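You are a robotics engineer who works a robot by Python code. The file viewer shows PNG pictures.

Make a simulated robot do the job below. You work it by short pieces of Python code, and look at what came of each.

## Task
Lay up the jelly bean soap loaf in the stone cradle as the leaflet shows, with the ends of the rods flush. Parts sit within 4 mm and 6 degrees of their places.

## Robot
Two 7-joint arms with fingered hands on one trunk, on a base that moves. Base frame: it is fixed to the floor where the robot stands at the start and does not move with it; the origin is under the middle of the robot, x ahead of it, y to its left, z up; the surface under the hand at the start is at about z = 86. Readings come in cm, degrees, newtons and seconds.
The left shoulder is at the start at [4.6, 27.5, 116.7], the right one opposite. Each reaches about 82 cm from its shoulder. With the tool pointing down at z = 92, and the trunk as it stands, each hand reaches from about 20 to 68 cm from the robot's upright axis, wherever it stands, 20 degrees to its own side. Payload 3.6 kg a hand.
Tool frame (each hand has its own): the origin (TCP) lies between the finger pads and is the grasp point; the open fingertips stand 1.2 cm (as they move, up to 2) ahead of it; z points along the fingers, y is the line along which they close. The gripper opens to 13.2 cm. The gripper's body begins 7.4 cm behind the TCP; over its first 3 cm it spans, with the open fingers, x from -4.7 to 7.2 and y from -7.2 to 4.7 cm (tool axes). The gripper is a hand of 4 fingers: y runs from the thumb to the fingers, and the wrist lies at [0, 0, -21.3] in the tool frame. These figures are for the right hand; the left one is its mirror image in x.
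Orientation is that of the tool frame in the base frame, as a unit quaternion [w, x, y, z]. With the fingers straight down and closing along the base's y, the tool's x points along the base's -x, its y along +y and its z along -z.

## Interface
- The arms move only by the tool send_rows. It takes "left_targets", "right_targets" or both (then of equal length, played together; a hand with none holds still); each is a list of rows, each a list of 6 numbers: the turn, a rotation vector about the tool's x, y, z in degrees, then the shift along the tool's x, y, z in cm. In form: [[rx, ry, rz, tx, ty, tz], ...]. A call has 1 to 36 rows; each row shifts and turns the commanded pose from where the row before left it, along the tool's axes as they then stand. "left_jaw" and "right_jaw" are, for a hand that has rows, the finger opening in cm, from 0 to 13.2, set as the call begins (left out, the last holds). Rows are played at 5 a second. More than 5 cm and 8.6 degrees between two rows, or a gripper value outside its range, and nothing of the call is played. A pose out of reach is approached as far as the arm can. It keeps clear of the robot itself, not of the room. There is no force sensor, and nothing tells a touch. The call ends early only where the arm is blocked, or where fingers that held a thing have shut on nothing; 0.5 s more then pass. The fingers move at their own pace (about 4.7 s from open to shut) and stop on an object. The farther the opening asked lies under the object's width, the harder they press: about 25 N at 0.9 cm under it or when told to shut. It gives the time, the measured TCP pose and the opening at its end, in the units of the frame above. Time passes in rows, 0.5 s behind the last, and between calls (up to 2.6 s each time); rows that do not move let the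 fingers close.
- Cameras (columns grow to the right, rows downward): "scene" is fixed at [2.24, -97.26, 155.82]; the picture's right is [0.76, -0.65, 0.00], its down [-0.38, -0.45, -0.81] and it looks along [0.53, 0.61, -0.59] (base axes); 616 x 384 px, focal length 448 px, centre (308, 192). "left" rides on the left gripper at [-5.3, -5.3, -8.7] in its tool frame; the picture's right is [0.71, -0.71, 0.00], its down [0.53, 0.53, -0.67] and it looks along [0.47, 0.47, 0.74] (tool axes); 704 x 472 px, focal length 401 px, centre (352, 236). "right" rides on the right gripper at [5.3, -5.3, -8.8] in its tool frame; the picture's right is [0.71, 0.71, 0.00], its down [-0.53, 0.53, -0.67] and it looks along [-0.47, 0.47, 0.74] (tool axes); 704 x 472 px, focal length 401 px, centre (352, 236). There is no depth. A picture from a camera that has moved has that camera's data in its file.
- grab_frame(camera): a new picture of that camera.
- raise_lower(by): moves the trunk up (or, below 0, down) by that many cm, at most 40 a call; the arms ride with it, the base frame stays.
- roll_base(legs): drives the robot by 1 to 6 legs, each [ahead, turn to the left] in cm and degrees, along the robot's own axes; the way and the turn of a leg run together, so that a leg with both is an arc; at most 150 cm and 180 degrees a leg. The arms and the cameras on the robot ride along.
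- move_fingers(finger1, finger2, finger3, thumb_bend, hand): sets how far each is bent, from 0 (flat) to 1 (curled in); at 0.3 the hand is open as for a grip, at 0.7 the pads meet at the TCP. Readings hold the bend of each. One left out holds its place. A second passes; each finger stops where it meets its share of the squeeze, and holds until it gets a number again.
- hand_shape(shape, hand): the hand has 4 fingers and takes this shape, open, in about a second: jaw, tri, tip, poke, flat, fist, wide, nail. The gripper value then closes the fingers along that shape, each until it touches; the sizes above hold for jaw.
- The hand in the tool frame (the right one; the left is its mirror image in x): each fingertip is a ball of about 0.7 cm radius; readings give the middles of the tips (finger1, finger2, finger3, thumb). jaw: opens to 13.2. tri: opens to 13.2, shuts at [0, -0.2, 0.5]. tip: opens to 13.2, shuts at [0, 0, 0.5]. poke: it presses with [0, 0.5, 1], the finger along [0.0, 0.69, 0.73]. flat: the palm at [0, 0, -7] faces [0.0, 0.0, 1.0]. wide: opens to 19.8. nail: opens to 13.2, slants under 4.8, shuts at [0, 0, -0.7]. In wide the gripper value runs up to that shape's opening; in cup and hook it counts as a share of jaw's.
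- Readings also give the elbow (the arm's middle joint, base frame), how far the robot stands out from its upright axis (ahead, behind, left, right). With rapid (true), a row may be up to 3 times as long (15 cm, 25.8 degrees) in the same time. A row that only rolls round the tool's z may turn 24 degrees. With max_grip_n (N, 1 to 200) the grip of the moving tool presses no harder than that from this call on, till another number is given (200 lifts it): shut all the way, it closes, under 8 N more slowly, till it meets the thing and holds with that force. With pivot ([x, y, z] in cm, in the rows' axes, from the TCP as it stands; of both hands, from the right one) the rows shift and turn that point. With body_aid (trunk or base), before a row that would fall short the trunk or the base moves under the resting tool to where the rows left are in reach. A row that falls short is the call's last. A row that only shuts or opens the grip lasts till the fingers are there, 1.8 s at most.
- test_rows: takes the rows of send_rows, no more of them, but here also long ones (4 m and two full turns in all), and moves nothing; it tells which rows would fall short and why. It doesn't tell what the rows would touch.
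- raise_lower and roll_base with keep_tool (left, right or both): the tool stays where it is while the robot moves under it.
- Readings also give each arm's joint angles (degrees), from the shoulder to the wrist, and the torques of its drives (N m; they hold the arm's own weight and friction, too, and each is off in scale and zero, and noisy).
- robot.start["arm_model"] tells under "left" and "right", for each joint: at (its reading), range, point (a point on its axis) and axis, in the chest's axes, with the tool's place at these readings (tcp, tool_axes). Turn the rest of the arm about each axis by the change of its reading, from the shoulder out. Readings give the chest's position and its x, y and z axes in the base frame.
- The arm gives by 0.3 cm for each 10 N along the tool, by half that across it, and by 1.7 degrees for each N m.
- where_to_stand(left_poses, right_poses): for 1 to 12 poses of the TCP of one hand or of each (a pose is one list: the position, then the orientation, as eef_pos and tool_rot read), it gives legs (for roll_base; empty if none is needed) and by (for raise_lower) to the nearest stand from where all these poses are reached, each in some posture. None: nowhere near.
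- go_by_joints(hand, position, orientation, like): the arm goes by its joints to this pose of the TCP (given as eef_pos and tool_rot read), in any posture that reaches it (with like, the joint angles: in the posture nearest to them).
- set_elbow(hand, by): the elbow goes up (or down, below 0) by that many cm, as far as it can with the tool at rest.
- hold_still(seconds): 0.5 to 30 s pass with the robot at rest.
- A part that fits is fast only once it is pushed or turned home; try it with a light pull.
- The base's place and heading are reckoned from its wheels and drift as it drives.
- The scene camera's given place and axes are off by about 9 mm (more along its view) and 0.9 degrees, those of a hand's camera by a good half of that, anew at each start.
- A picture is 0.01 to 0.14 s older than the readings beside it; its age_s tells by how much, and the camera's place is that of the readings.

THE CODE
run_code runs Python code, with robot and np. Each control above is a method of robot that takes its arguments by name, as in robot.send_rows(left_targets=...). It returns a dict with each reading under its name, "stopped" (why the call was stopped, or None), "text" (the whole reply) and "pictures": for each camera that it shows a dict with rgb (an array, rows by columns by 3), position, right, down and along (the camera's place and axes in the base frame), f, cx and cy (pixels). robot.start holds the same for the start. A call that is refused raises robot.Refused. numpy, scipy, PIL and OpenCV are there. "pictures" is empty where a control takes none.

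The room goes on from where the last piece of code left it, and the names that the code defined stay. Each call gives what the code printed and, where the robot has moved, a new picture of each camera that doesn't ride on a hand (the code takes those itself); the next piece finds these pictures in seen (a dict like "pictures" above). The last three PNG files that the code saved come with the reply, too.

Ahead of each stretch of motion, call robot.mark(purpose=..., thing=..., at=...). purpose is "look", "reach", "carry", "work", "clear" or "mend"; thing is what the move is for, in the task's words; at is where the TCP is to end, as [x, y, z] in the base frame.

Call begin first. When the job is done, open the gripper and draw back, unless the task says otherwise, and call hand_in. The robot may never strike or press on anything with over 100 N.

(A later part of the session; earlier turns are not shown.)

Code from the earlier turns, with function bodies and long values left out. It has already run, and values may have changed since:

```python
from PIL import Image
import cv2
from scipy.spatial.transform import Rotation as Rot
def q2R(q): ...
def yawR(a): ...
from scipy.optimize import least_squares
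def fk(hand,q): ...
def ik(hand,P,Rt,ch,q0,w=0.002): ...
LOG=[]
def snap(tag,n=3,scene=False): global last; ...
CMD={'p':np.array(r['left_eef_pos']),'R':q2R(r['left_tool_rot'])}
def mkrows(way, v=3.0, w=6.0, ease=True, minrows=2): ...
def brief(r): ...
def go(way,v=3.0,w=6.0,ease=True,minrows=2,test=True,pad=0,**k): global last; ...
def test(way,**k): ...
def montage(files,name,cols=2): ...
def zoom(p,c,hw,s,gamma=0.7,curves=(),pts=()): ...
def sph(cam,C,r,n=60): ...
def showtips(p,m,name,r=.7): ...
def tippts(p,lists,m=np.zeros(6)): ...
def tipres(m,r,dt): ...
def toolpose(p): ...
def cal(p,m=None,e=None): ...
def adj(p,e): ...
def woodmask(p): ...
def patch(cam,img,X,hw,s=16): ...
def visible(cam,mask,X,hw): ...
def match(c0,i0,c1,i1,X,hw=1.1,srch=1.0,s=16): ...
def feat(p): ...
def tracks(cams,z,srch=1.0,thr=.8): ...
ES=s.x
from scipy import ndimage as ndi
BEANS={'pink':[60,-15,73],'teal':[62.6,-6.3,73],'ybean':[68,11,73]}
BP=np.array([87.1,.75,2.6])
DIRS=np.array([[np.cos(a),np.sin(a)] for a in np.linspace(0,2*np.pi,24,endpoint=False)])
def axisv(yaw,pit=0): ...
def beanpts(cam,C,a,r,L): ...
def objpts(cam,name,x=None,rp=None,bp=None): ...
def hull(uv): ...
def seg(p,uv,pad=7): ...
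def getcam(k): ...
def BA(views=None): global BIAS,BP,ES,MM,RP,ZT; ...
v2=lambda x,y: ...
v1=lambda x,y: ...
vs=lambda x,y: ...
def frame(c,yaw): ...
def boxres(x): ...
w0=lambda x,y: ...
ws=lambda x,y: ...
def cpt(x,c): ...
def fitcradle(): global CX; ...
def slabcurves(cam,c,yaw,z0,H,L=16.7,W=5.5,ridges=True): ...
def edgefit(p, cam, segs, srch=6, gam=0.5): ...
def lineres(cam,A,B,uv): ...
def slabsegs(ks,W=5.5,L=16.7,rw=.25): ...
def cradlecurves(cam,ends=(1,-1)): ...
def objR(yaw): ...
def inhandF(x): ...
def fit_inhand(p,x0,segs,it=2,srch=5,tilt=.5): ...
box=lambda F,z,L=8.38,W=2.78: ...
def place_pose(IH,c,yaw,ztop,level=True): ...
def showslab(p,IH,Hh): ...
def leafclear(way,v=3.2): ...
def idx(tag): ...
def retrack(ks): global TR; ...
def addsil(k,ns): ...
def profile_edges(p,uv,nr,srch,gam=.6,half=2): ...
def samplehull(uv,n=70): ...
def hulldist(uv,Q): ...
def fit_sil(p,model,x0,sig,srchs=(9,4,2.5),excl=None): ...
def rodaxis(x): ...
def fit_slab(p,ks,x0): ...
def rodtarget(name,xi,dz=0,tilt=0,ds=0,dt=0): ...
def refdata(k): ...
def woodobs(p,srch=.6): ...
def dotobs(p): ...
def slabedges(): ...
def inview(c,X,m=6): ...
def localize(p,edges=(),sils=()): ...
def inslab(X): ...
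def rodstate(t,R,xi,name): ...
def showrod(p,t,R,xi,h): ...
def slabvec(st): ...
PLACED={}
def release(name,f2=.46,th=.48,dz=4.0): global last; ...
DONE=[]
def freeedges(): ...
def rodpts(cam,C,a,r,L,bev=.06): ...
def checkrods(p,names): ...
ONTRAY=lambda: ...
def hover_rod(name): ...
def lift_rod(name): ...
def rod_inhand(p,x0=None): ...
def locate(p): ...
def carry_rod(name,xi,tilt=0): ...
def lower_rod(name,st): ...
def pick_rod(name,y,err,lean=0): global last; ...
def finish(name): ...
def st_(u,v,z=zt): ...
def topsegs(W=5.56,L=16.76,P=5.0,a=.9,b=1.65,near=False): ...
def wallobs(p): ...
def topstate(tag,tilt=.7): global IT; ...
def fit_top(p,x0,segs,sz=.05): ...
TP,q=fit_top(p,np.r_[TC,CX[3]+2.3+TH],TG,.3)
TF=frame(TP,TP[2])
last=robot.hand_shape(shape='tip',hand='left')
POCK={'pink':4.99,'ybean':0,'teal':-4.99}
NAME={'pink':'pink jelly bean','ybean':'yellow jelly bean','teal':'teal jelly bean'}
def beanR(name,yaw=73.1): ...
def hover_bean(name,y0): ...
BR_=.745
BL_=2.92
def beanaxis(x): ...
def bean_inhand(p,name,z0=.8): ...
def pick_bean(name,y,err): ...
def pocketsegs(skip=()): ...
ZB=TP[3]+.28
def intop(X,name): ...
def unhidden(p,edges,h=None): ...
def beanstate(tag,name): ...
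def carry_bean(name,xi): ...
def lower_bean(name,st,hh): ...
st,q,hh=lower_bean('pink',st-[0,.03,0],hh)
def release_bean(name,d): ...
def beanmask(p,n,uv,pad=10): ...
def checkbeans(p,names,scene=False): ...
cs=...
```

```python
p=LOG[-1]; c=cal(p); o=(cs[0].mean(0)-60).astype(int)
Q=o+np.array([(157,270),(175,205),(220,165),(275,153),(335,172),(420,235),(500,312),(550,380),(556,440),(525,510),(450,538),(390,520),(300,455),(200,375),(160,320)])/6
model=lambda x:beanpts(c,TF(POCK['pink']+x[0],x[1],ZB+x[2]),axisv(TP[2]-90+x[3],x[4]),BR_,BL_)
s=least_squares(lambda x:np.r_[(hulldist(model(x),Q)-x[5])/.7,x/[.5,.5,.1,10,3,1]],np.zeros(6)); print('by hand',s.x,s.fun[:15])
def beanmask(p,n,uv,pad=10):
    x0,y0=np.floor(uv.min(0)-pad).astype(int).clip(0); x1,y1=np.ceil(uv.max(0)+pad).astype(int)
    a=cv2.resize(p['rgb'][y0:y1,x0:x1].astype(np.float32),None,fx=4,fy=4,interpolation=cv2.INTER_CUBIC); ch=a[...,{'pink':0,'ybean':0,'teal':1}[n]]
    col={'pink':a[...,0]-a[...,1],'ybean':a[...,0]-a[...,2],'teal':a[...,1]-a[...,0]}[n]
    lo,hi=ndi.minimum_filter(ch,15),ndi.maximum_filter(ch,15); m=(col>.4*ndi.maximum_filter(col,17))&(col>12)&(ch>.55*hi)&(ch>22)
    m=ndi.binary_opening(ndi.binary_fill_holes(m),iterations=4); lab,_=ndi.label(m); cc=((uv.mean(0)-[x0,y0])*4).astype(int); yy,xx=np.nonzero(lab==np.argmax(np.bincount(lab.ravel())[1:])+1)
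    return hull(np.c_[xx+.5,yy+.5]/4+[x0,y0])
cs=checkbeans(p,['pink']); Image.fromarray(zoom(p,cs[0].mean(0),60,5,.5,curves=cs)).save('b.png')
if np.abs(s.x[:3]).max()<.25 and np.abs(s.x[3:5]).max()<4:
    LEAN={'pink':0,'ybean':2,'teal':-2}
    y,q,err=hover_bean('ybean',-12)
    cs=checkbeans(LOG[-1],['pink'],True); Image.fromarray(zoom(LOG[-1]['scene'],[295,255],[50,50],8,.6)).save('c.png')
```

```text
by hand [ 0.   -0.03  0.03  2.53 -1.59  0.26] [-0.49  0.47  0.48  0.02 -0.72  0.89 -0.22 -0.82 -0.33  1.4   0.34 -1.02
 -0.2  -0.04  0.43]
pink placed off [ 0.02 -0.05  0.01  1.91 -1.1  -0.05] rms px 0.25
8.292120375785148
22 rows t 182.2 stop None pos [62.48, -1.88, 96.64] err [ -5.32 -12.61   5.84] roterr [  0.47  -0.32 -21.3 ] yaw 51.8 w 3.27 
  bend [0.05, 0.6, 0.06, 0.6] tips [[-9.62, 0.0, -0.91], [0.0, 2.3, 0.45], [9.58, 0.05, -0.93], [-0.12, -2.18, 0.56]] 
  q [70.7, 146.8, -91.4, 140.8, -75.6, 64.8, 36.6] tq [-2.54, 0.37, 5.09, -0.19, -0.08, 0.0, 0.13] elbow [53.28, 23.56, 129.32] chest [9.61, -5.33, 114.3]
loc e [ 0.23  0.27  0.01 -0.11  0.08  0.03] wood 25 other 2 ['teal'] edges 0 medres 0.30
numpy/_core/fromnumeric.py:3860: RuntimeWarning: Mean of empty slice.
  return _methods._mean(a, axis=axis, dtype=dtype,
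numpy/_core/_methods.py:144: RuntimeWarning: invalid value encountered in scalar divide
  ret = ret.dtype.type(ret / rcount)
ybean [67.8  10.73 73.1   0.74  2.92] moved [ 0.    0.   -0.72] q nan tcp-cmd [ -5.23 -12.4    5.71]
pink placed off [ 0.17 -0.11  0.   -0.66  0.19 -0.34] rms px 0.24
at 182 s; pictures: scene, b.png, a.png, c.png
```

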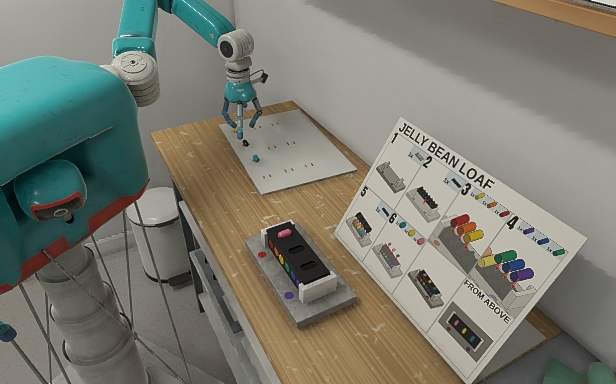

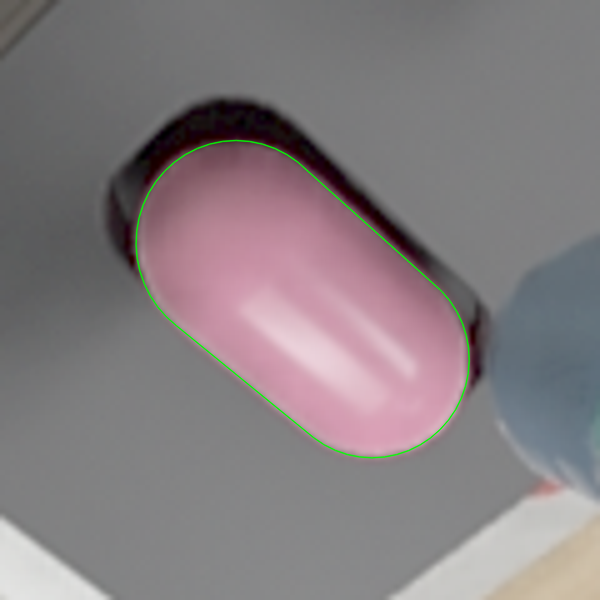

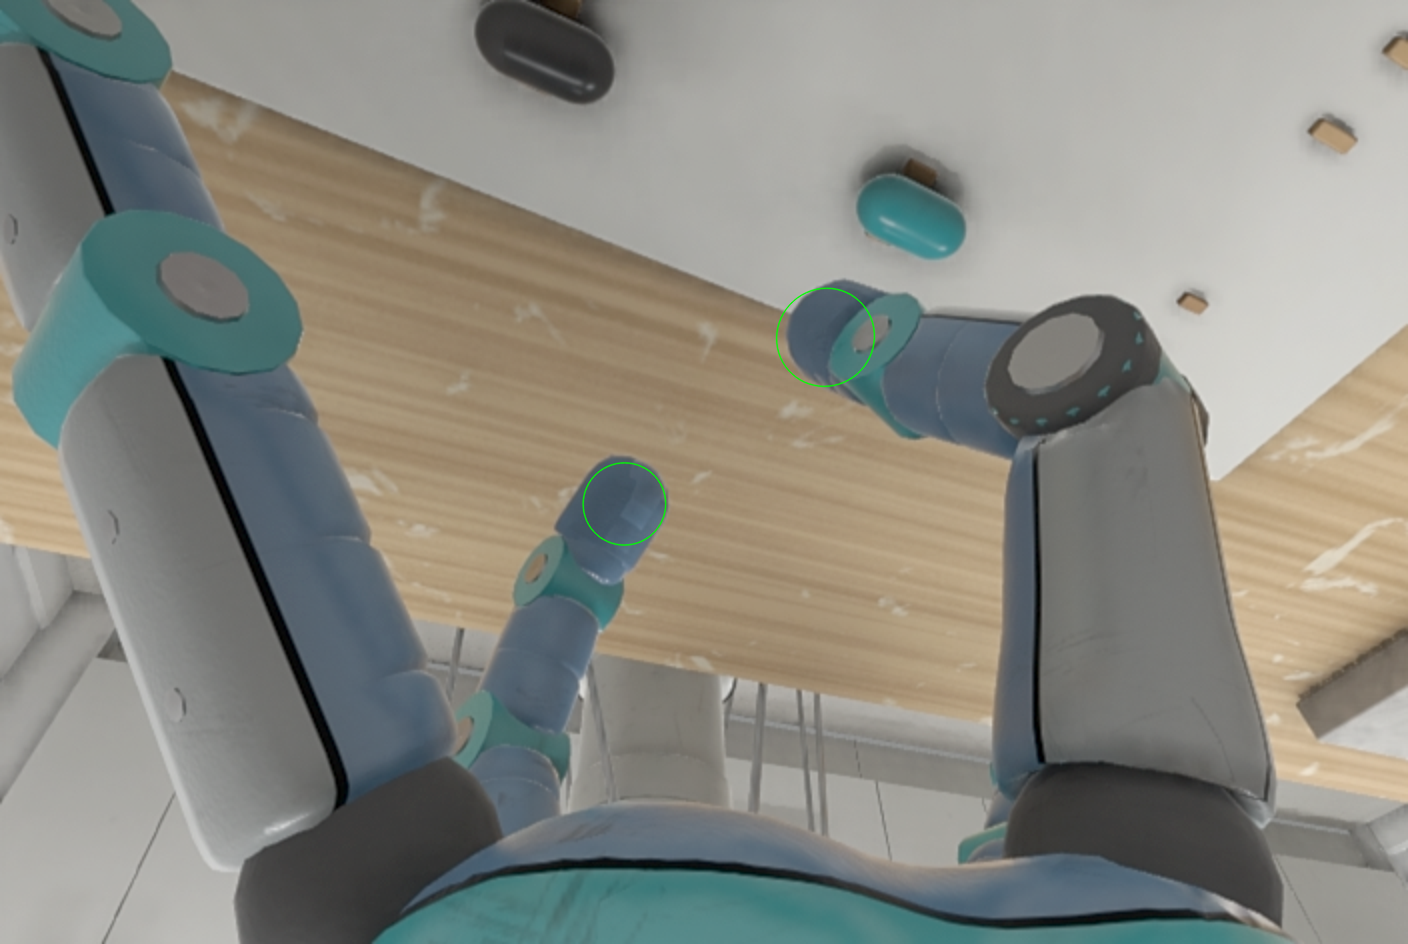

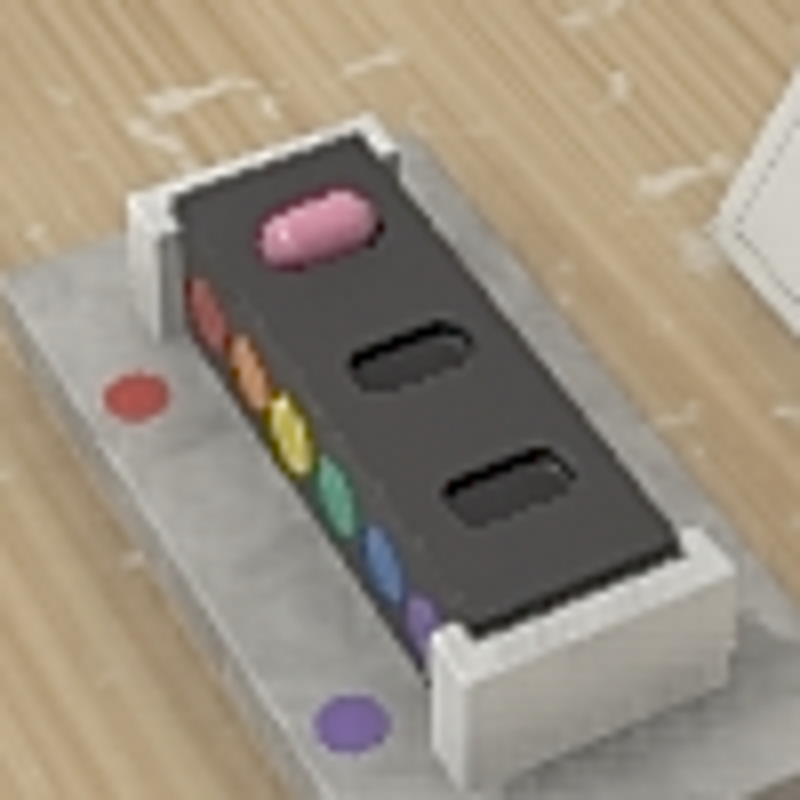

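```python
print(last['text'][:700])
CMD['p']=np.array(last['left_eef_pos'])-[0,0,.2]; CMD['R']=q2R(last['left_tool_rot'])
x=BEANS['ybean']; ch=(np.array(last['chest position']),np.array(last['chest axes']).T)
for lean in [2,10,18,25]:
    Rr=yawR(73.1)*Rot.from_euler('y',lean,degrees=True); H=np.array([x[0],x[1],90.8])
    print('lean',lean,'tool z',Rr.apply([0,0,1]),ik('left',H,Rr,ch,np.array(last['left_joint angles'])))
    test([(H+[-.5,-3,3],Rr),(H,Rr),(H-[0,0,2.8],Rr)])
for lean in [-10,-20]:
    Rr=yawR(73.1)*Rot.from_euler('y',lean,degrees=True); H=np.array([x[0],x[1],90.8])
    print('lean',lean,'tool z',Rr.apply([0,0,1]),ik('left',H,Rr,ch,np.array(last['left_joint angles'])))
    test([(H+[-.5,-3,3],Rr),(H,Rr),(H-[0,0,2.8],Rr)])
```

```text
clock: 182.2
left_eef_pos: [62.48, -1.88, 96.64]
left_tool_rot: [-0.011, -0.437, 0.9, -0.006]
left_grip_width: 3.27
left_shape: tip
left_bend: [0.05, 0.6, 0.06, 0.6]
left_fingertips: [[-9.62, 0.0, -0.91], [0.0, 2.3, 0.45], [9.58, 0.05, -0.93], [-0.12, -2.18, 0.56]]
left_joint angles: [70.7, 146.8, -91.4, 140.8, -75.6, 64.8, 36.6]
left_joint torques: [-2.54, 0.37, 5.09, -0.19, -0.08, 0.0, 0.13]
left_elbow: [53.28, 23.56, 129.32]
left hand out of reach, approached as far as the arm can: row 16 (row 16: joint 2 at its end (1 is at the shoulder); short by 1.7 cm and 2.0 degrees)
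right_eef_pos: [-8.37, -55.78, 114.89]
right_tool_rot: [-0.001, 0.574, 0.819, 0.001]
right_grip_width: 13.18
right_sha
lean 2 tool z [-0.01 -0.03 -1.  ] (array([  39.53,  147.  , -104.33,  125.71,  -56.35,   32.28,   14.75]), np.float64(0.004671645409422904), array([ 52.74,  18.94, 135.47]))
left hand would fall short: row 1, 2, 3, 4, 5 (row 1: joint 2 at its end (1 is at the shoulder); short by 0.9 cm and 2.0 degrees; another posture of the arm reaches the last pose; with body_aid the robot looks for a place from which the rows are in reach)
left fingertips at the last pose, as now bent (base frame): [[70.6, 19.9, 88.7], [65.6, 11.3, 87.6], [65.0, 1.5, 89.3], [69.9, 10.0, 87.6]]
lean 10 tool z [-0.05 -0.17 -0.98] (array([  40.74,  147.  , -109.24,  121.54,  -36.41,   32.37,   -7.12]), np.float64(0.005672880888303503), array([ 52.63,  19.41, 135.15]))
left hand would fall short: row 1, 2, 3, 4, 5, 6 (row 1: joint 2 at its end (1 is at the shoulder); short by 0.9 cm and 3.0 degrees; another posture of the arm reaches the last pose; with body_aid the robot looks for a place from which the rows are in reach)
left fingertips at the last pose, as now bent (base frame): [[70.6, 19.9, 87.3], [65.6, 11.3, 87.6], [65.1, 1.8, 90.6], [69.9, 10.0, 87.6]]
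lean 18 tool z [-0.09 -0.3  -0.95] (array([  46.22,  147.  , -115.87,  116.79,  -23.67,   37.12,  -22.15]), np.float64(0.004835647282795433), array([ 52.45,  20.79, 133.95]))
left hand would fall short: row 1, 2, 3, 4, 5, 6, 7 (row 1: joint 2 at its end (1 is at the shoulder); short by 0.8 cm and 3.0 degrees; another posture of the arm reaches the last pose; with body_aid the robot looks for a place from which the rows are in reach)
left fingertips at the last pose, as now bent (base frame): [[70.5, 19.7, 86.0], [65.5, 11.2, 87.6], [65.2, 2.2, 91.9], [69.8, 9.9, 87.6]]
lean 25 tool z [-0.12 -0.4  -0.91] (array([  52.34,  147.  , -121.99,  112.23,  -16.66,   42.81,  -30.89]), np.float64(0.00390772010474401), array([ 52.34,  22.14, 132.51]))
left hand would fall short: row 1, 2, 3, 4, 5, 6, 7, 8 (row 1: joint 2 at its end (1 is at the shoulder); short by 0.7 cm and 3.0 degrees; another posture of the arm reaches the last pose; with body_aid the robot looks for a place from which the rows are in reach)
left fingertips at the last pose, as now bent (base frame): [[70.5, 19.3, 84.9], [65.5, 11.1, 87.6], [65.3, 2.7, 93.0], [69.8, 9.8, 87.6]]
lean -10 tool z [ 0.05  0.17 -0.98] (array([  56.11,  147.  , -106.59,  130.61,  -87.69,   50.39,   44.91]), np.float64(0.0007646365889490065), array([ 52.67,  22.21, 132.12]))
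left hand would fall short: row 2 (row 2: joint 2 at its end (1 is at the shoulder); short by 2.1 cm and 6.0 degrees; another posture of the arm reaches the last pose; with body_aid the robot looks for a place from which the rows are in reach)
left fingertips at the last pose, as now bent (base frame): [[70.5, 19.6, 90.6], [65.6, 11.4, 87.6], [65.0, 1.5, 87.3], [69.9, 10.1, 87.6]]
lean -20 tool z [ 0.1   0.33 -0.94] (array([  60.86,  142.92, -106.61,  133.65,  -98.88,   62.61,   58.14]), np.float64(0.0006849500850520352), array([ 54.65,  21.9 , 130.47]))
every row is in reach
left fingertips at the last pose, as now bent (base frame): [[70.3, 19.0, 92.2], [65.6, 11.5, 87.6], [65.1, 1.8, 85.6], [69.9, 10.2, 87.6]]
at 182 s; pictures: scene
```

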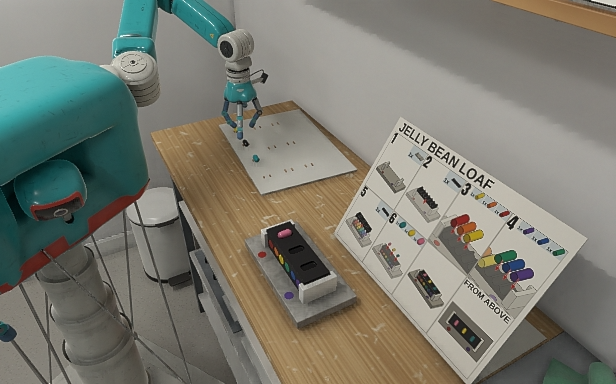

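```python
def ik_el(P,Rt,ch,q0,ez):
    cp,cR=ch
    def f(q):
        p,R,pts=fk('left',q); return np.r_[cp+cR@p-P,Rot.from_matrix((cR@R)@Rt.as_matrix().T).as_rotvec()*30,(cp+cR@pts[3])[2]-ez,1e-4*(q-q0)]
    s=least_squares(f,q0); return s.x.round(0),round(np.linalg.norm(s.fun[:7]),2)
q0=np.array(last['left_joint angles'])
for dz in (0,6,12):
    c2=(ch[0]+[0,0,dz],ch[1])
    for ez in (120,125,130,134,138):
        print(dz,ez,'here',*ik_el(CMD['p'],CMD['R'],c2,q0,ez+dz),'hover',*ik_el(np.array([x[0],x[1],91.]),yawR(73),c2,q0,ez+dz))
for roll in (8,14):
    Rr=yawR(73.1)*Rot.from_euler('x',-roll,degrees=True)*Rot.from_euler('y',-2,degrees=True); print(roll,Rr.apply([0,0,1])); H=np.array([x[0],x[1],90.8])
    test([(CMD['p']+[3,0,-1],Rr),(H+[0,-3,2],Rr),(H,Rr),(H-[0,0,2.8],Rr)])
```

```text
0 120 here [ 102.  149. -109.  140.  -85.   84.   41.] 0.0 hover [  94.  163. -119.  125.  -91.   75.   32.] 0.0
0 125 here [  86.  147. -101.  140.  -81.   74.   39.] 0.0 hover [  82.  158. -117.  126.  -85.   63.   32.] 0.0
0 130 here [ 68. 146. -90. 141. -76.  63.  37.] 0.0 hover [  66.  153. -113.  126.  -78.   51.   29.] 0.0
0 134 here [ 51. 147. -81. 140. -70.  53.  33.] 0.0 hover [  49.  149. -107.  127.  -68.   39.   24.] 0.0
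0 138 here [ 33. 149. -71. 140. -60.  42.  26.] 0.0 hover [ 16. 145. -92. 127. -35.  22.  -1.] 0.0
6 120 here [ 101.  146. -124.  139.  -96.   73.   42.] 0.0 hover [  94.  157. -132.  122.  -97.   62.   34.] 0.0
6 125 here [  84.  141. -114.  140.  -92.   62.   43.] 0.0 hover [  81.  150. -130.  123.  -91.   50.   36.] 0.0
6 130 here [ 61. 138. -98. 140. -87.  49.  43.] 0.0 hover [  59.  141. -121.  124.  -81.   34.   34.] 0.0
6 134 here [ 36. 138. -81. 140. -80.  37.  41.] 0.0 hover [  9. 134. -90. 125. -36.  12.   1.] 0.0
6 138 here [  6. 143. -61. 140. -63.  21.  30.] 0.0 hover [ -4. 138. -81. 127.  -0.  10. -31.] 2.92
12 120 here [ 102.  140. -139.  135. -106.   61.   47.] 0.0 hover [  96.  148. -147.  117. -101.   48.   39.] 0.0
12 125 here [  81.  131. -126.  136. -103.   48.   51.] 0.0 hover [  79.  135. -143.  118.  -95.   31.   43.] 0.0
12 130 here [ 34. 127. -87. 137. -98.  32.  56.] 0.0 hover [-13. 124. -73. 121.  -1.   3. -30.] 0.8
12 134 here [-20. 136. -44. 136. -93.  10.  61.] 0.0 hover [-10. 128. -76. 124.  -1.   4. -31.] 3.73
12 138 here [-29. 147. -42. 137.  36.   2. -63.] 2.54 hover [ -7. 132. -79. 126.  -0.   4. -31.] 6.69
8 [-0.12  0.07 -0.99]
every row is in reach
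left fingertips at the last pose, as now bent (base frame): [[70.7, 19.8, 89.3], [65.5, 11.4, 87.9], [65.0, 1.5, 88.6], [69.8, 10.1, 87.3]]
14 [-0.22  0.1  -0.97]
every row is in reach
left fingertips at the last pose, as now bent (base frame): [[70.9, 19.7, 89.3], [65.6, 11.4, 88.1], [65.1, 1.4, 88.6], [69.7, 10.1, 87.1]]
at 182 s; pictures: scene
```

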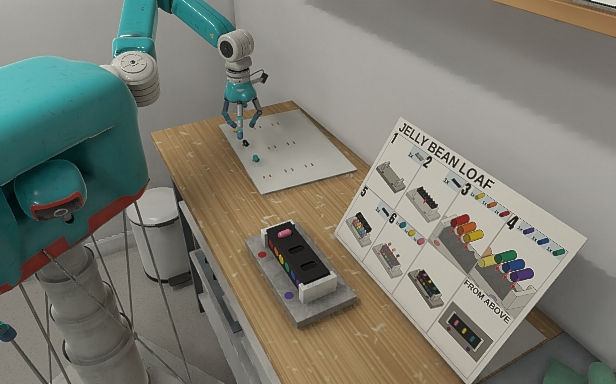

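```python
robot.mark(purpose="reach",thing="yellow jelly bean",at=[float(x[0]),float(x[1]),88.2])
last=robot.raise_lower(by=7,keep_tool='left'); brief(last)
CMD['p']=np.array(last['left_eef_pos'])-[0,0,.2]; CMD['R']=q2R(last['left_tool_rot'])
LEAN={'pink':0,'ybean':0,'teal':0}
Rr=beanR('ybean'); H=np.array([x[0],x[1],90.8]); way=[(H+[-.8,-3,2.6],beanR('ybean',69)),(H,Rr)]
txt=robot.test_rows(left_targets=mkrows(way+[(H-[0,0,2.8],Rr)],v=2.2))['text']; print(txt)
def see_bean(name):
    x=BEANS[name]; p=snap('over'+name); t,R=localize(p,sils=[n for n in ONTRAY() if n!=name]); c=cal(p)
    y,q,Q=fit_sil(p,lambda y:objpts(c,name,y[:3],None,[BP[0],y[3],y[4]]),np.r_[x[:2],73.1,BR_,BL_],np.array([.5,.5,2,.05,.1])); print(name,y,'moved',y[:3]-x,'q %.2f'%q,'tcp-cmd',t-CMD['p'])
    Image.fromarray(zoom(p,[352,236],[352,236],1.6,.7,curves=[hull(objpts(c,name,y[:3],None,[BP[0],y[3],y[4]]))])).save('a.png')
    return y,q,t-CMD['p']
if txt.startswith('every row'):
    go(way,v=2.2); y,q,err=see_bean('ybean')
```

```text
t 183.8 stop None pos [62.37, -1.99, 96.47] err [-0.11 -0.11  0.03] roterr [-0.  -0.  -0.1] yaw 51.7 w 3.27 
  bend [0.05, 0.6, 0.06, 0.6] tips [[-9.62, 0.0, -0.91], [0.0, 2.3, 0.45], [9.58, 0.05, -0.93], [-0.12, -2.18, 0.56]] 
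  q [65.8, 136.9, -103.5, 140.1, -89.7, 51.5, 44.7] tq [0.37, 2.36, 4.76, 0.46, -0.02, 0.0, 0.02] elbow [57.17, 21.01, 135.59] chest [9.47, -4.88, 121.06]
every row is in reach
left fingertips at the last pose, as now bent (base frame): [[70.6, 20.0, 89.1], [65.6, 11.5, 87.7], [65.0, 1.6, 89.1], [69.9, 10.2, 87.7]]
9 rows t 186.0 stop None pos [67.9, 10.91, 91.03] err [0.1  0.18 0.23] roterr [-0.07  0.09  0.07] yaw 73.2 w 3.27 
  bend [0.05, 0.6, 0.06, 0.6] tips [[-9.62, 0.0, -0.91], [0.0, 2.3, 0.45], [9.58, 0.05, -0.93], [-0.12, -2.18, 0.56]] 
  q [51.9, 137.5, -118.6, 123.4, -79.0, 28.9, 34.0] tq [-3.08, 4.29, 2.56, -0.4, -0.18, -0.24, 0.13] elbow [56.75, 20.56, 137.51] chest [9.52, -4.94, 121.22]
loc e [ 0.29  0.04  0.08  0.02  0.02 -0.12] wood 18 other 0 [] edges 0 medres 0.22
ybean [67.9  10.65 73.91  0.74  2.84] moved [ 0.1  -0.08  0.09] q 0.99 tcp-cmd [0.28 0.17 0.39]
at 186 s; pictures: scene, a.png
```

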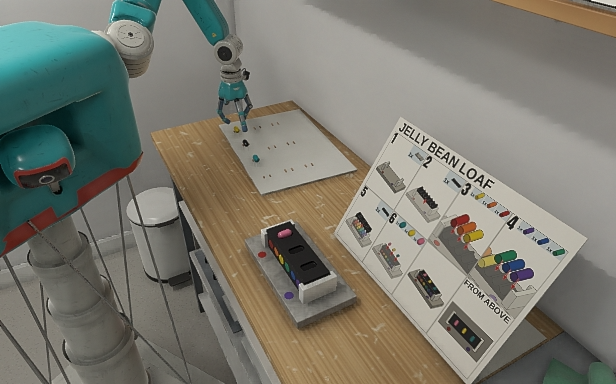

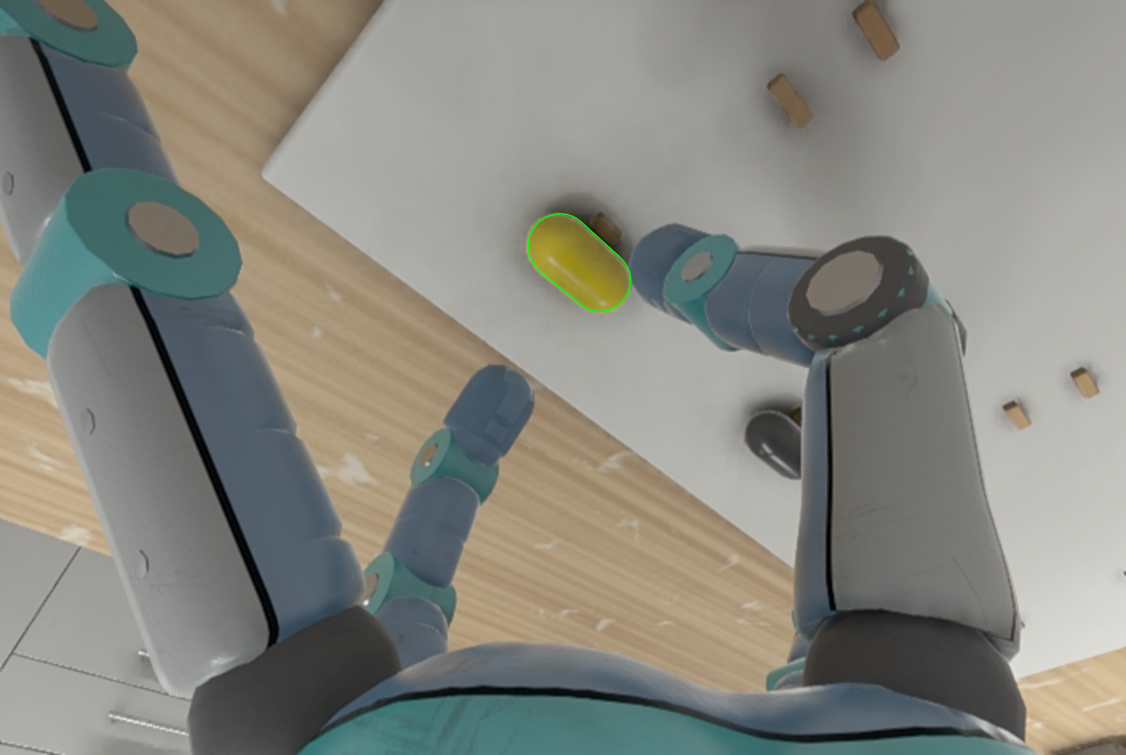

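```python
def pick_bean2(name,y,err,lean):
    global last
    Rr=yawR((y[2]+73.1)/2)*Rot.from_euler('y',lean,degrees=True); Gp=np.array([y[0],y[1],BP[0]+.36])-Rr.apply([0,0,.53])-err
    go([(Gp+[0,0,1.3],Rr),(Gp,Rr)],v=.9,max_grip_n=8)
    last=robot.move_fingers(finger1=0,finger3=0,finger2=.74,thumb_bend=.672,hand='left'); print(last['left_bend'],last['left_fingertips'])
    tp=np.array(last['left_fingertips'])
    if tp[1,1]-tp[3,1]>2.45: last=robot.hold_still(seconds=.5)
    p=snap('grip'+name); xi,q,h=bean_inhand(p,name); ims=[zoom(p,[365,210],[110,100],3,.7,curves=[h])]; ok=False; tp=p['tips']
    if 2.0<tp[1,1]-tp[3,1]<2.55 and q>.45:
        robot.mark(purpose="carry",thing=NAME[name],at=TF(POCK[name],0,TP[3]+1.5).tolist())
        go([(Gp+[0,0,3],Rr)],v=.9)
        p=snap('lift'+name); xi,q,h=bean_inhand(p,name); ims.append(zoom(p,[365,210],[110,100],3,.7,curves=[h])); ok=q>.45
    montage(ims,'c.png'); return xi,ok
xi,ok=pick_bean2('ybean',y,err-[0,.07,0],2); print(ok)
```

```text
6 rows t 187.5 stop None pos [67.69, 10.76, 88.06] err [0.07 0.19 0.22] roterr [0.06 0.19 0.07] yaw 73.6 w 3.27 
  bend [0.05, 0.6, 0.06, 0.6] tips [[-9.62, 0.0, -0.91], [0.0, 2.3, 0.45], [9.58, 0.05, -0.93], [-0.12, -2.18, 0.56]] 
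  q [48.5, 131.0, -121.7, 120.9, -75.8, 20.1, 32.5] tq [-2.05, 5.03, 1.73, -0.06, -0.1, -0.21, 0.05] elbow [59.03, 18.47, 136.24] chest [9.52, -4.95, 121.18]
[0.0, 0.64, 0.01, 0.67] [[-10.16, -0.04, -1.38], [0.03, 1.59, 0.53], [9.78, -0.01, -1.1], [0.02, -1.11, 0.55]]
bean in hand [-0.07  0.08  0.36  2.23 12.4   0.73] quality 0.74 tip gap 2.51 mid 0.08
6 rows t 190.9 stop None pos [67.68, 10.62, 91.17] err [0.06 0.05 0.33] roterr [-0.03  0.12  0.07] yaw 73.6 w 8.86 
  bend [0.0, 0.65, 0.01, 0.67] tips [[-10.16, 0.0, -1.45], [-0.02, 1.36, 0.7], [9.78, -0.01, -1.1], [0.03, -1.0, 0.4]] 
  q [48.8, 137.2, -117.3, 123.3, -72.7, 26.3, 28.8] tq [-3.09, 4.67, 2.73, 0.01, -0.01, -0.06, 0.04] elbow [56.88, 20.11, 137.88] chest [9.52, -4.95, 121.19]
bean in hand [ 0.01  0.18  0.53 -0.73  9.16  0.73] quality 0.74 tip gap 2.36 mid 0.18
True
at 191 s; pictures: scene, c.png
```

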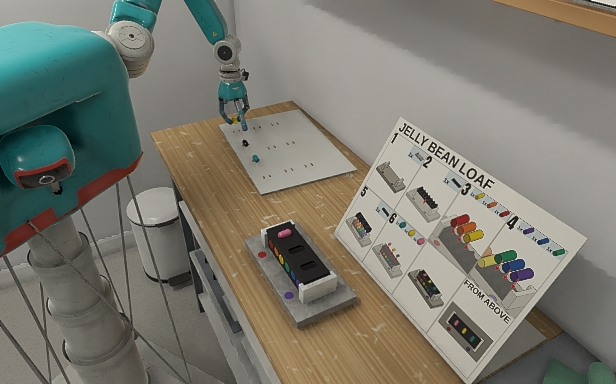

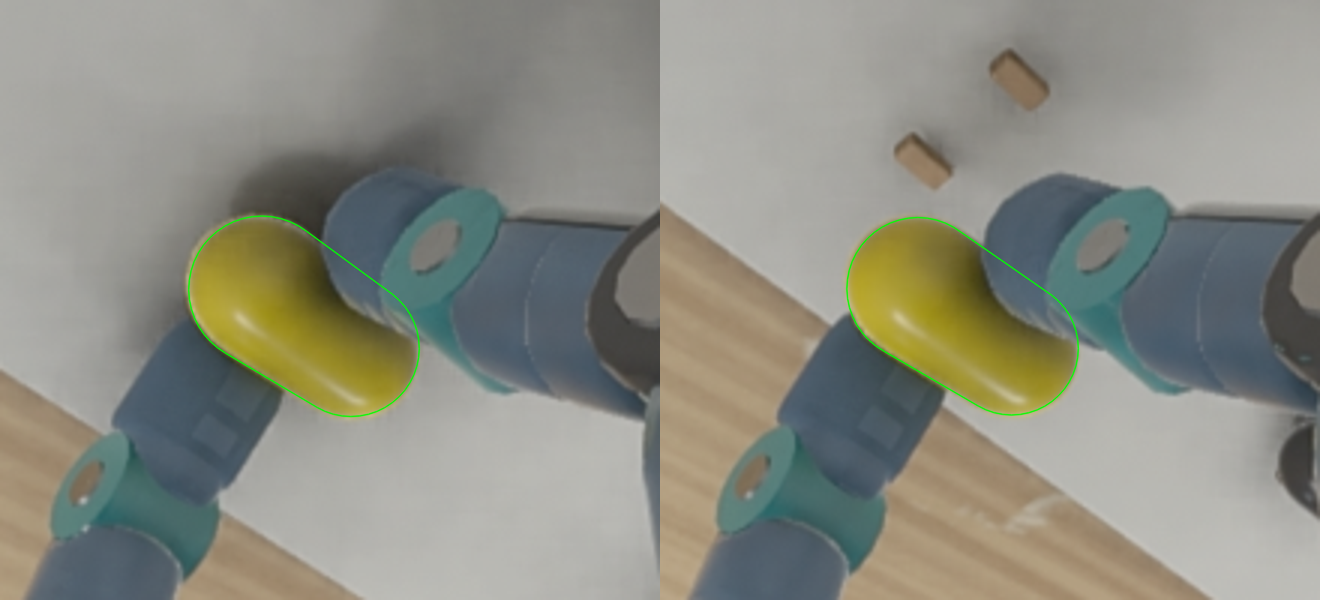

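```python
def carry_bean(name,xi):
    ERR=np.array([.15,-.08,.25]); Rg=yawR(TP[2]-90)*Rot.from_euler('y',.85*xi[4],degrees=True); G=TF(POCK[name],0,ZB+2.3)-Rg.apply(xi[:3])-ERR; P0=CMD['p']; D=G-P0; u=D*[1,1,0]/np.linalg.norm(D[:2])
    way=[(P0+5*u+[1,0,3.2],yawR(63)),(np.r_[(P0+.6*D)[:2],98.3],yawR(15)),(G-1.5*u+[0,0,1.7],Rg),(G,Rg)]
    lc=leafclear(way); txt=robot.test_rows(left_targets=mkrows(way,2.8,7))['text']; print(lc,txt[:200]); assert lc>3 and txt.startswith('every row')
    go(way,v=2.8,w=7); LEAN[name]=xi[4]
    return beanstate('hover',name)
st,q,hh=carry_bean('ybean',xi)
```

```text
6.787549371356027 every row is in reach
left fingertips at the last pose, as now bent (base frame): [[54.2, -48.3, 95.7], [44.3, -44.7, 94.8], [34.8, -44.0, 97.9], [43.9, -47.0, 95.1]]
25 rows t 196.3 stop None pos [44.06, -45.96, 95.48] err [-0.1   0.22  0.07] roterr [-0.04  0.06 -0.04] yaw -12.5 w 8.86 
  bend [0.0, 0.65, 0.01, 0.66] tips [[-10.16, 0.0, -1.45], [-0.02, 1.36, 0.7], [9.78, -0.01, -1.1], [0.03, -1.0, 0.4]] 
  q [74.4, 45.6, -71.2, 83.3, -87.7, 82.6, 18.7] tq [19.76, 3.07, 7.36, 0.85, -0.11, -0.27, 0.16] elbow [59.91, -20.49, 119.49] chest [9.69, -5.14, 121.11]
bean in hand [ 0.01  0.18  0.56 -0.12  9.58  0.74] quality 0.73 tip gap 2.36 mid 0.18
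loc e [ 0.15 -0.01 -0.    0.09 -0.08  0.02] wood 12 other 0 [] edges 0 medres 0.15
loc e [ 0.19 -0.01 -0.04  0.14  0.01  0.05] wood 12 other 0 [] edges 16 medres 0.27
ybean off seat [ 0.2  -0.16  2.1 ] yaw 0.2 pitch 1.6 tcp over top 2.93 tcp-cmd [0.04 0.15 0.07]
at 196 s; pictures: scene, a.png, b.png
```

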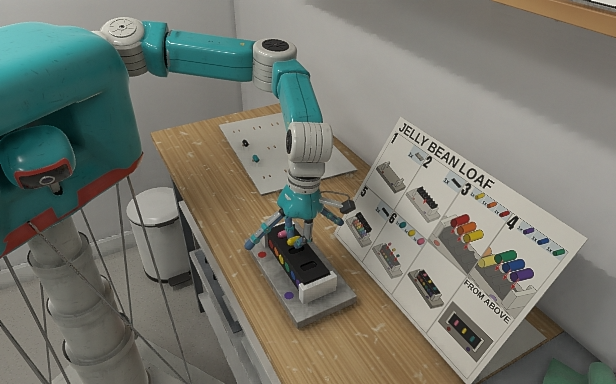

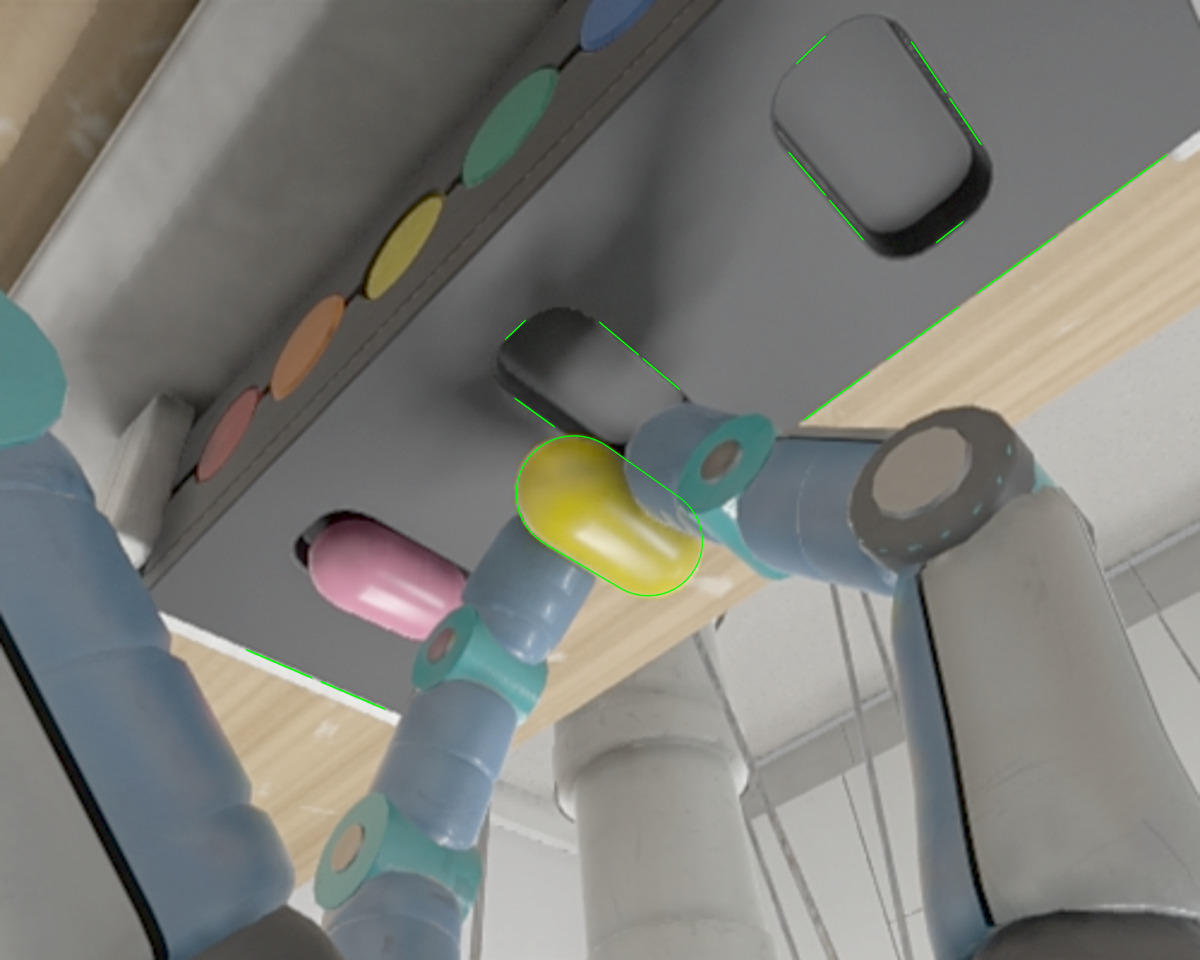

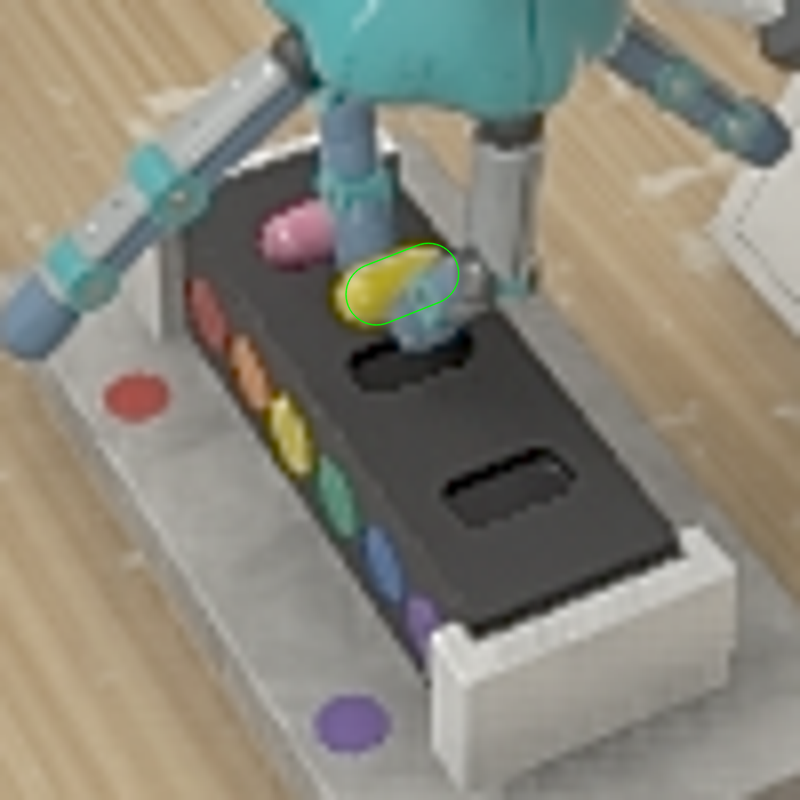

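```python
def lower_bean(name,st,hh,h1=1.55):
    G=CMD['p']-slabvec([st[0],st[1],hh-h1]); Rg=CMD['R']
    go([(G+[0,0,.7],Rg),(G,Rg)],v=.55)
    return beanstate('seat',name)
st,q,hh=lower_bean('ybean',st-[.04,.03,0],hh,1.5)
```

```text
5 rows t 197.5 stop None pos [44.32, -46.24, 94.12] err [0.01 0.14 0.14] roterr [-0.04  0.06 -0.04] yaw -12.5 w 8.86 
  bend [0.0, 0.65, 0.01, 0.66] tips [[-10.16, 0.0, -1.45], [-0.07, 1.46, 0.6], [9.78, -0.01, -1.1], [0.03, -1.0, 0.4]] 
  q [73.4, 44.8, -71.7, 81.9, -88.5, 81.6, 17.7] tq [19.17, 2.83, 6.4, 1.15, -0.09, -0.37, 0.16] elbow [59.38, -20.61, 118.59] chest [9.67, -5.13, 121.11]
bean in hand [ 0.03  0.23  0.63 -1.67  5.25  0.74] quality 0.67 tip gap 2.46 mid 0.23
loc e [ 0.04 -0.01 -0.04  0.02 -0.02  0.08] wood 11 other 0 [] edges 0 medres 0.11
loc e [ 0.13 -0.02 -0.04  0.05  0.13  0.17] wood 11 other 0 [] edges 13 medres 0.41
ybean off seat [0.07 0.07 0.8 ] yaw 1.8 pitch -2.6 tcp over top 1.70 tcp-cmd [0.1  0.12 0.27]
at 197 s; pictures: scene, a.png, b.png
```

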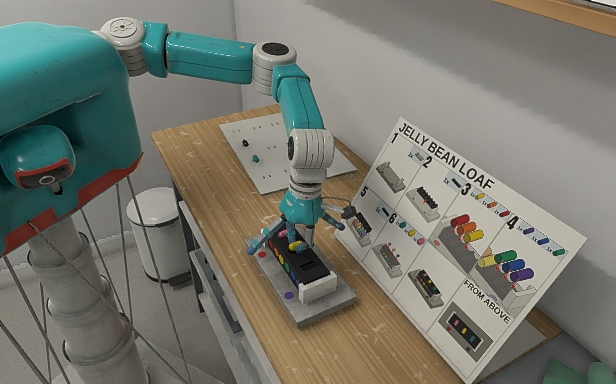

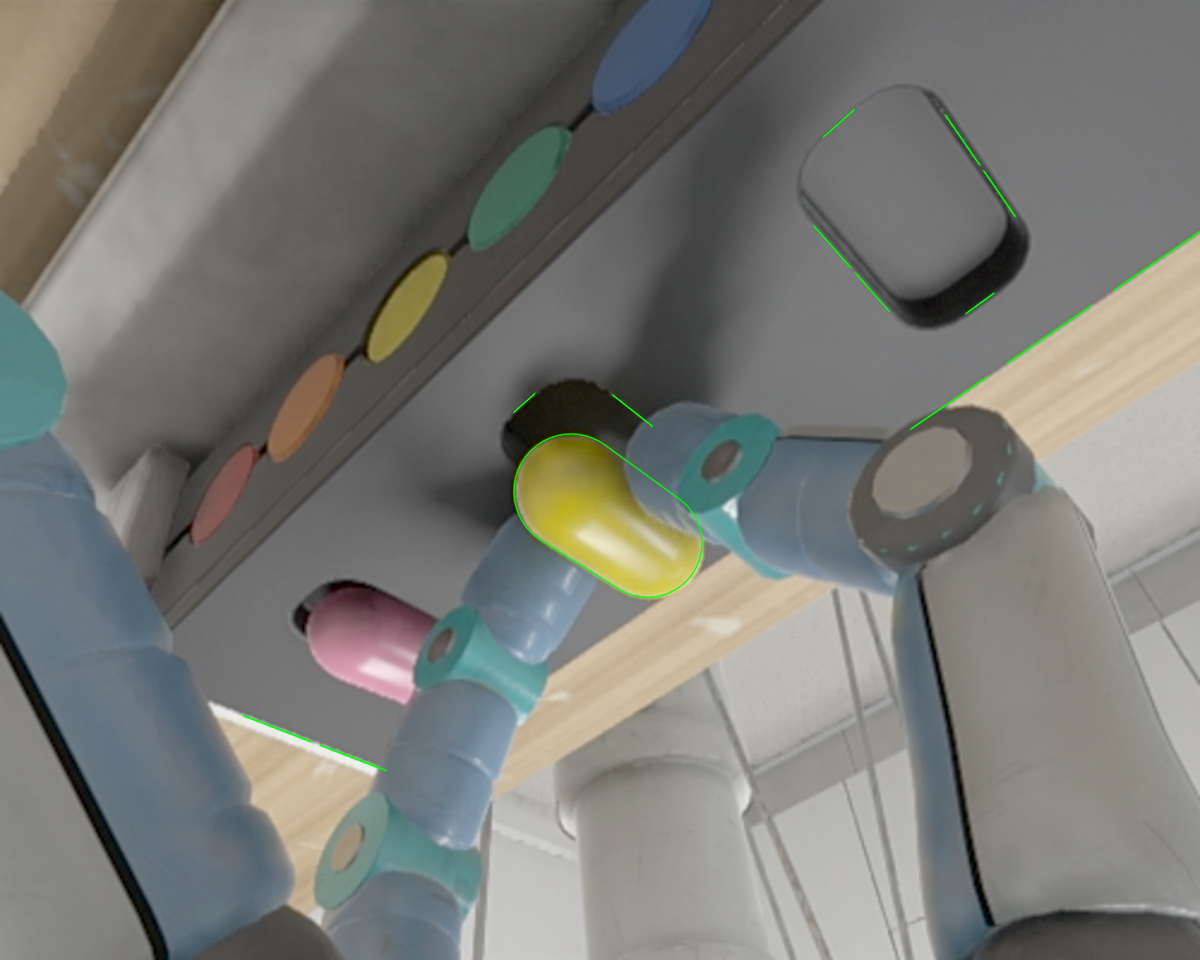

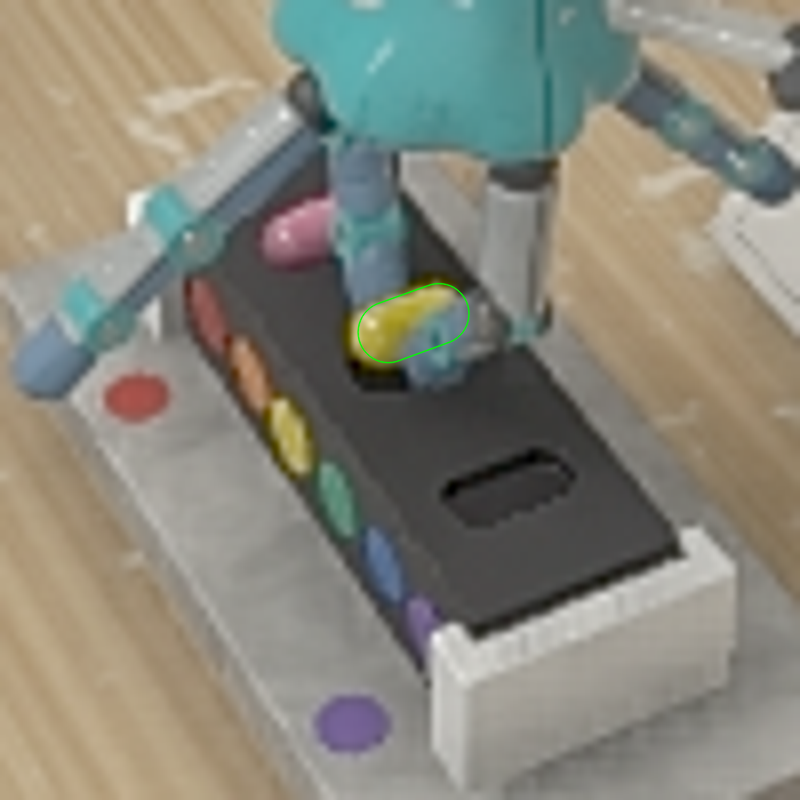

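```python
def release_bean2(name):
    global last
    robot.mark(purpose="clear",thing=NAME[name],at=(CMD['p']+[0,0,3]).tolist())
    last=robot.move_fingers(finger2=.61,thumb_bend=.615,hand='left')
    go([(CMD['p']+[0,0,2.8],CMD['R'])],v=1.1)
    DONE.append(name); p=snap('after'+name); localize(p); localize(p,unhidden(p,pocketsegs(DONE))); cs=checkbeans(p,[n for n in DONE if n in POCK])
    Image.fromarray(zoom(p,[352,170],[200,160],3,.55,curves=cs)).save('a.png')
    Image.fromarray(zoom(p['scene'],[295,255],[50,50],8,.6)).save('b.png')
release_bean2('ybean')
```

```text
5 rows t 200.0 stop None pos [44.2, -46.21, 96.98] err [-0.11  0.17  0.2 ] roterr [-0.04  0.06 -0.04] yaw -12.5 w 9.07 
  bend [0.0, 0.61, 0.01, 0.61] tips [[-10.16, 0.0, -1.45], [0.0, 2.27, 0.57], [9.78, -0.01, -1.1], [0.01, -2.11, 0.51]] 
  q [75.6, 45.9, -70.5, 83.0, -86.7, 84.0, 18.6] tq [20.59, 2.72, 7.32, 0.84, 0.01, -0.08, 0.09] elbow [59.52, -20.94, 119.91] chest [9.68, -5.15, 121.11]
loc e [ 0.08  0.08  0.03  0.05 -0.02  0.01] wood 17 other 0 [] edges 0 medres 0.13
loc e [0.15 0.05 0.03 0.08 0.12 0.05] wood 18 other 0 [] edges 13 medres 0.22
pink placed off [ 0.   -0.01  0.    3.58 -0.37 -0.22] rms px 0.40
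ybean placed off [-0.1  -0.01  0.    2.15 -0.62 -0.11] rms px 0.21
at 200 s; pictures: scene, a.png, b.png
```

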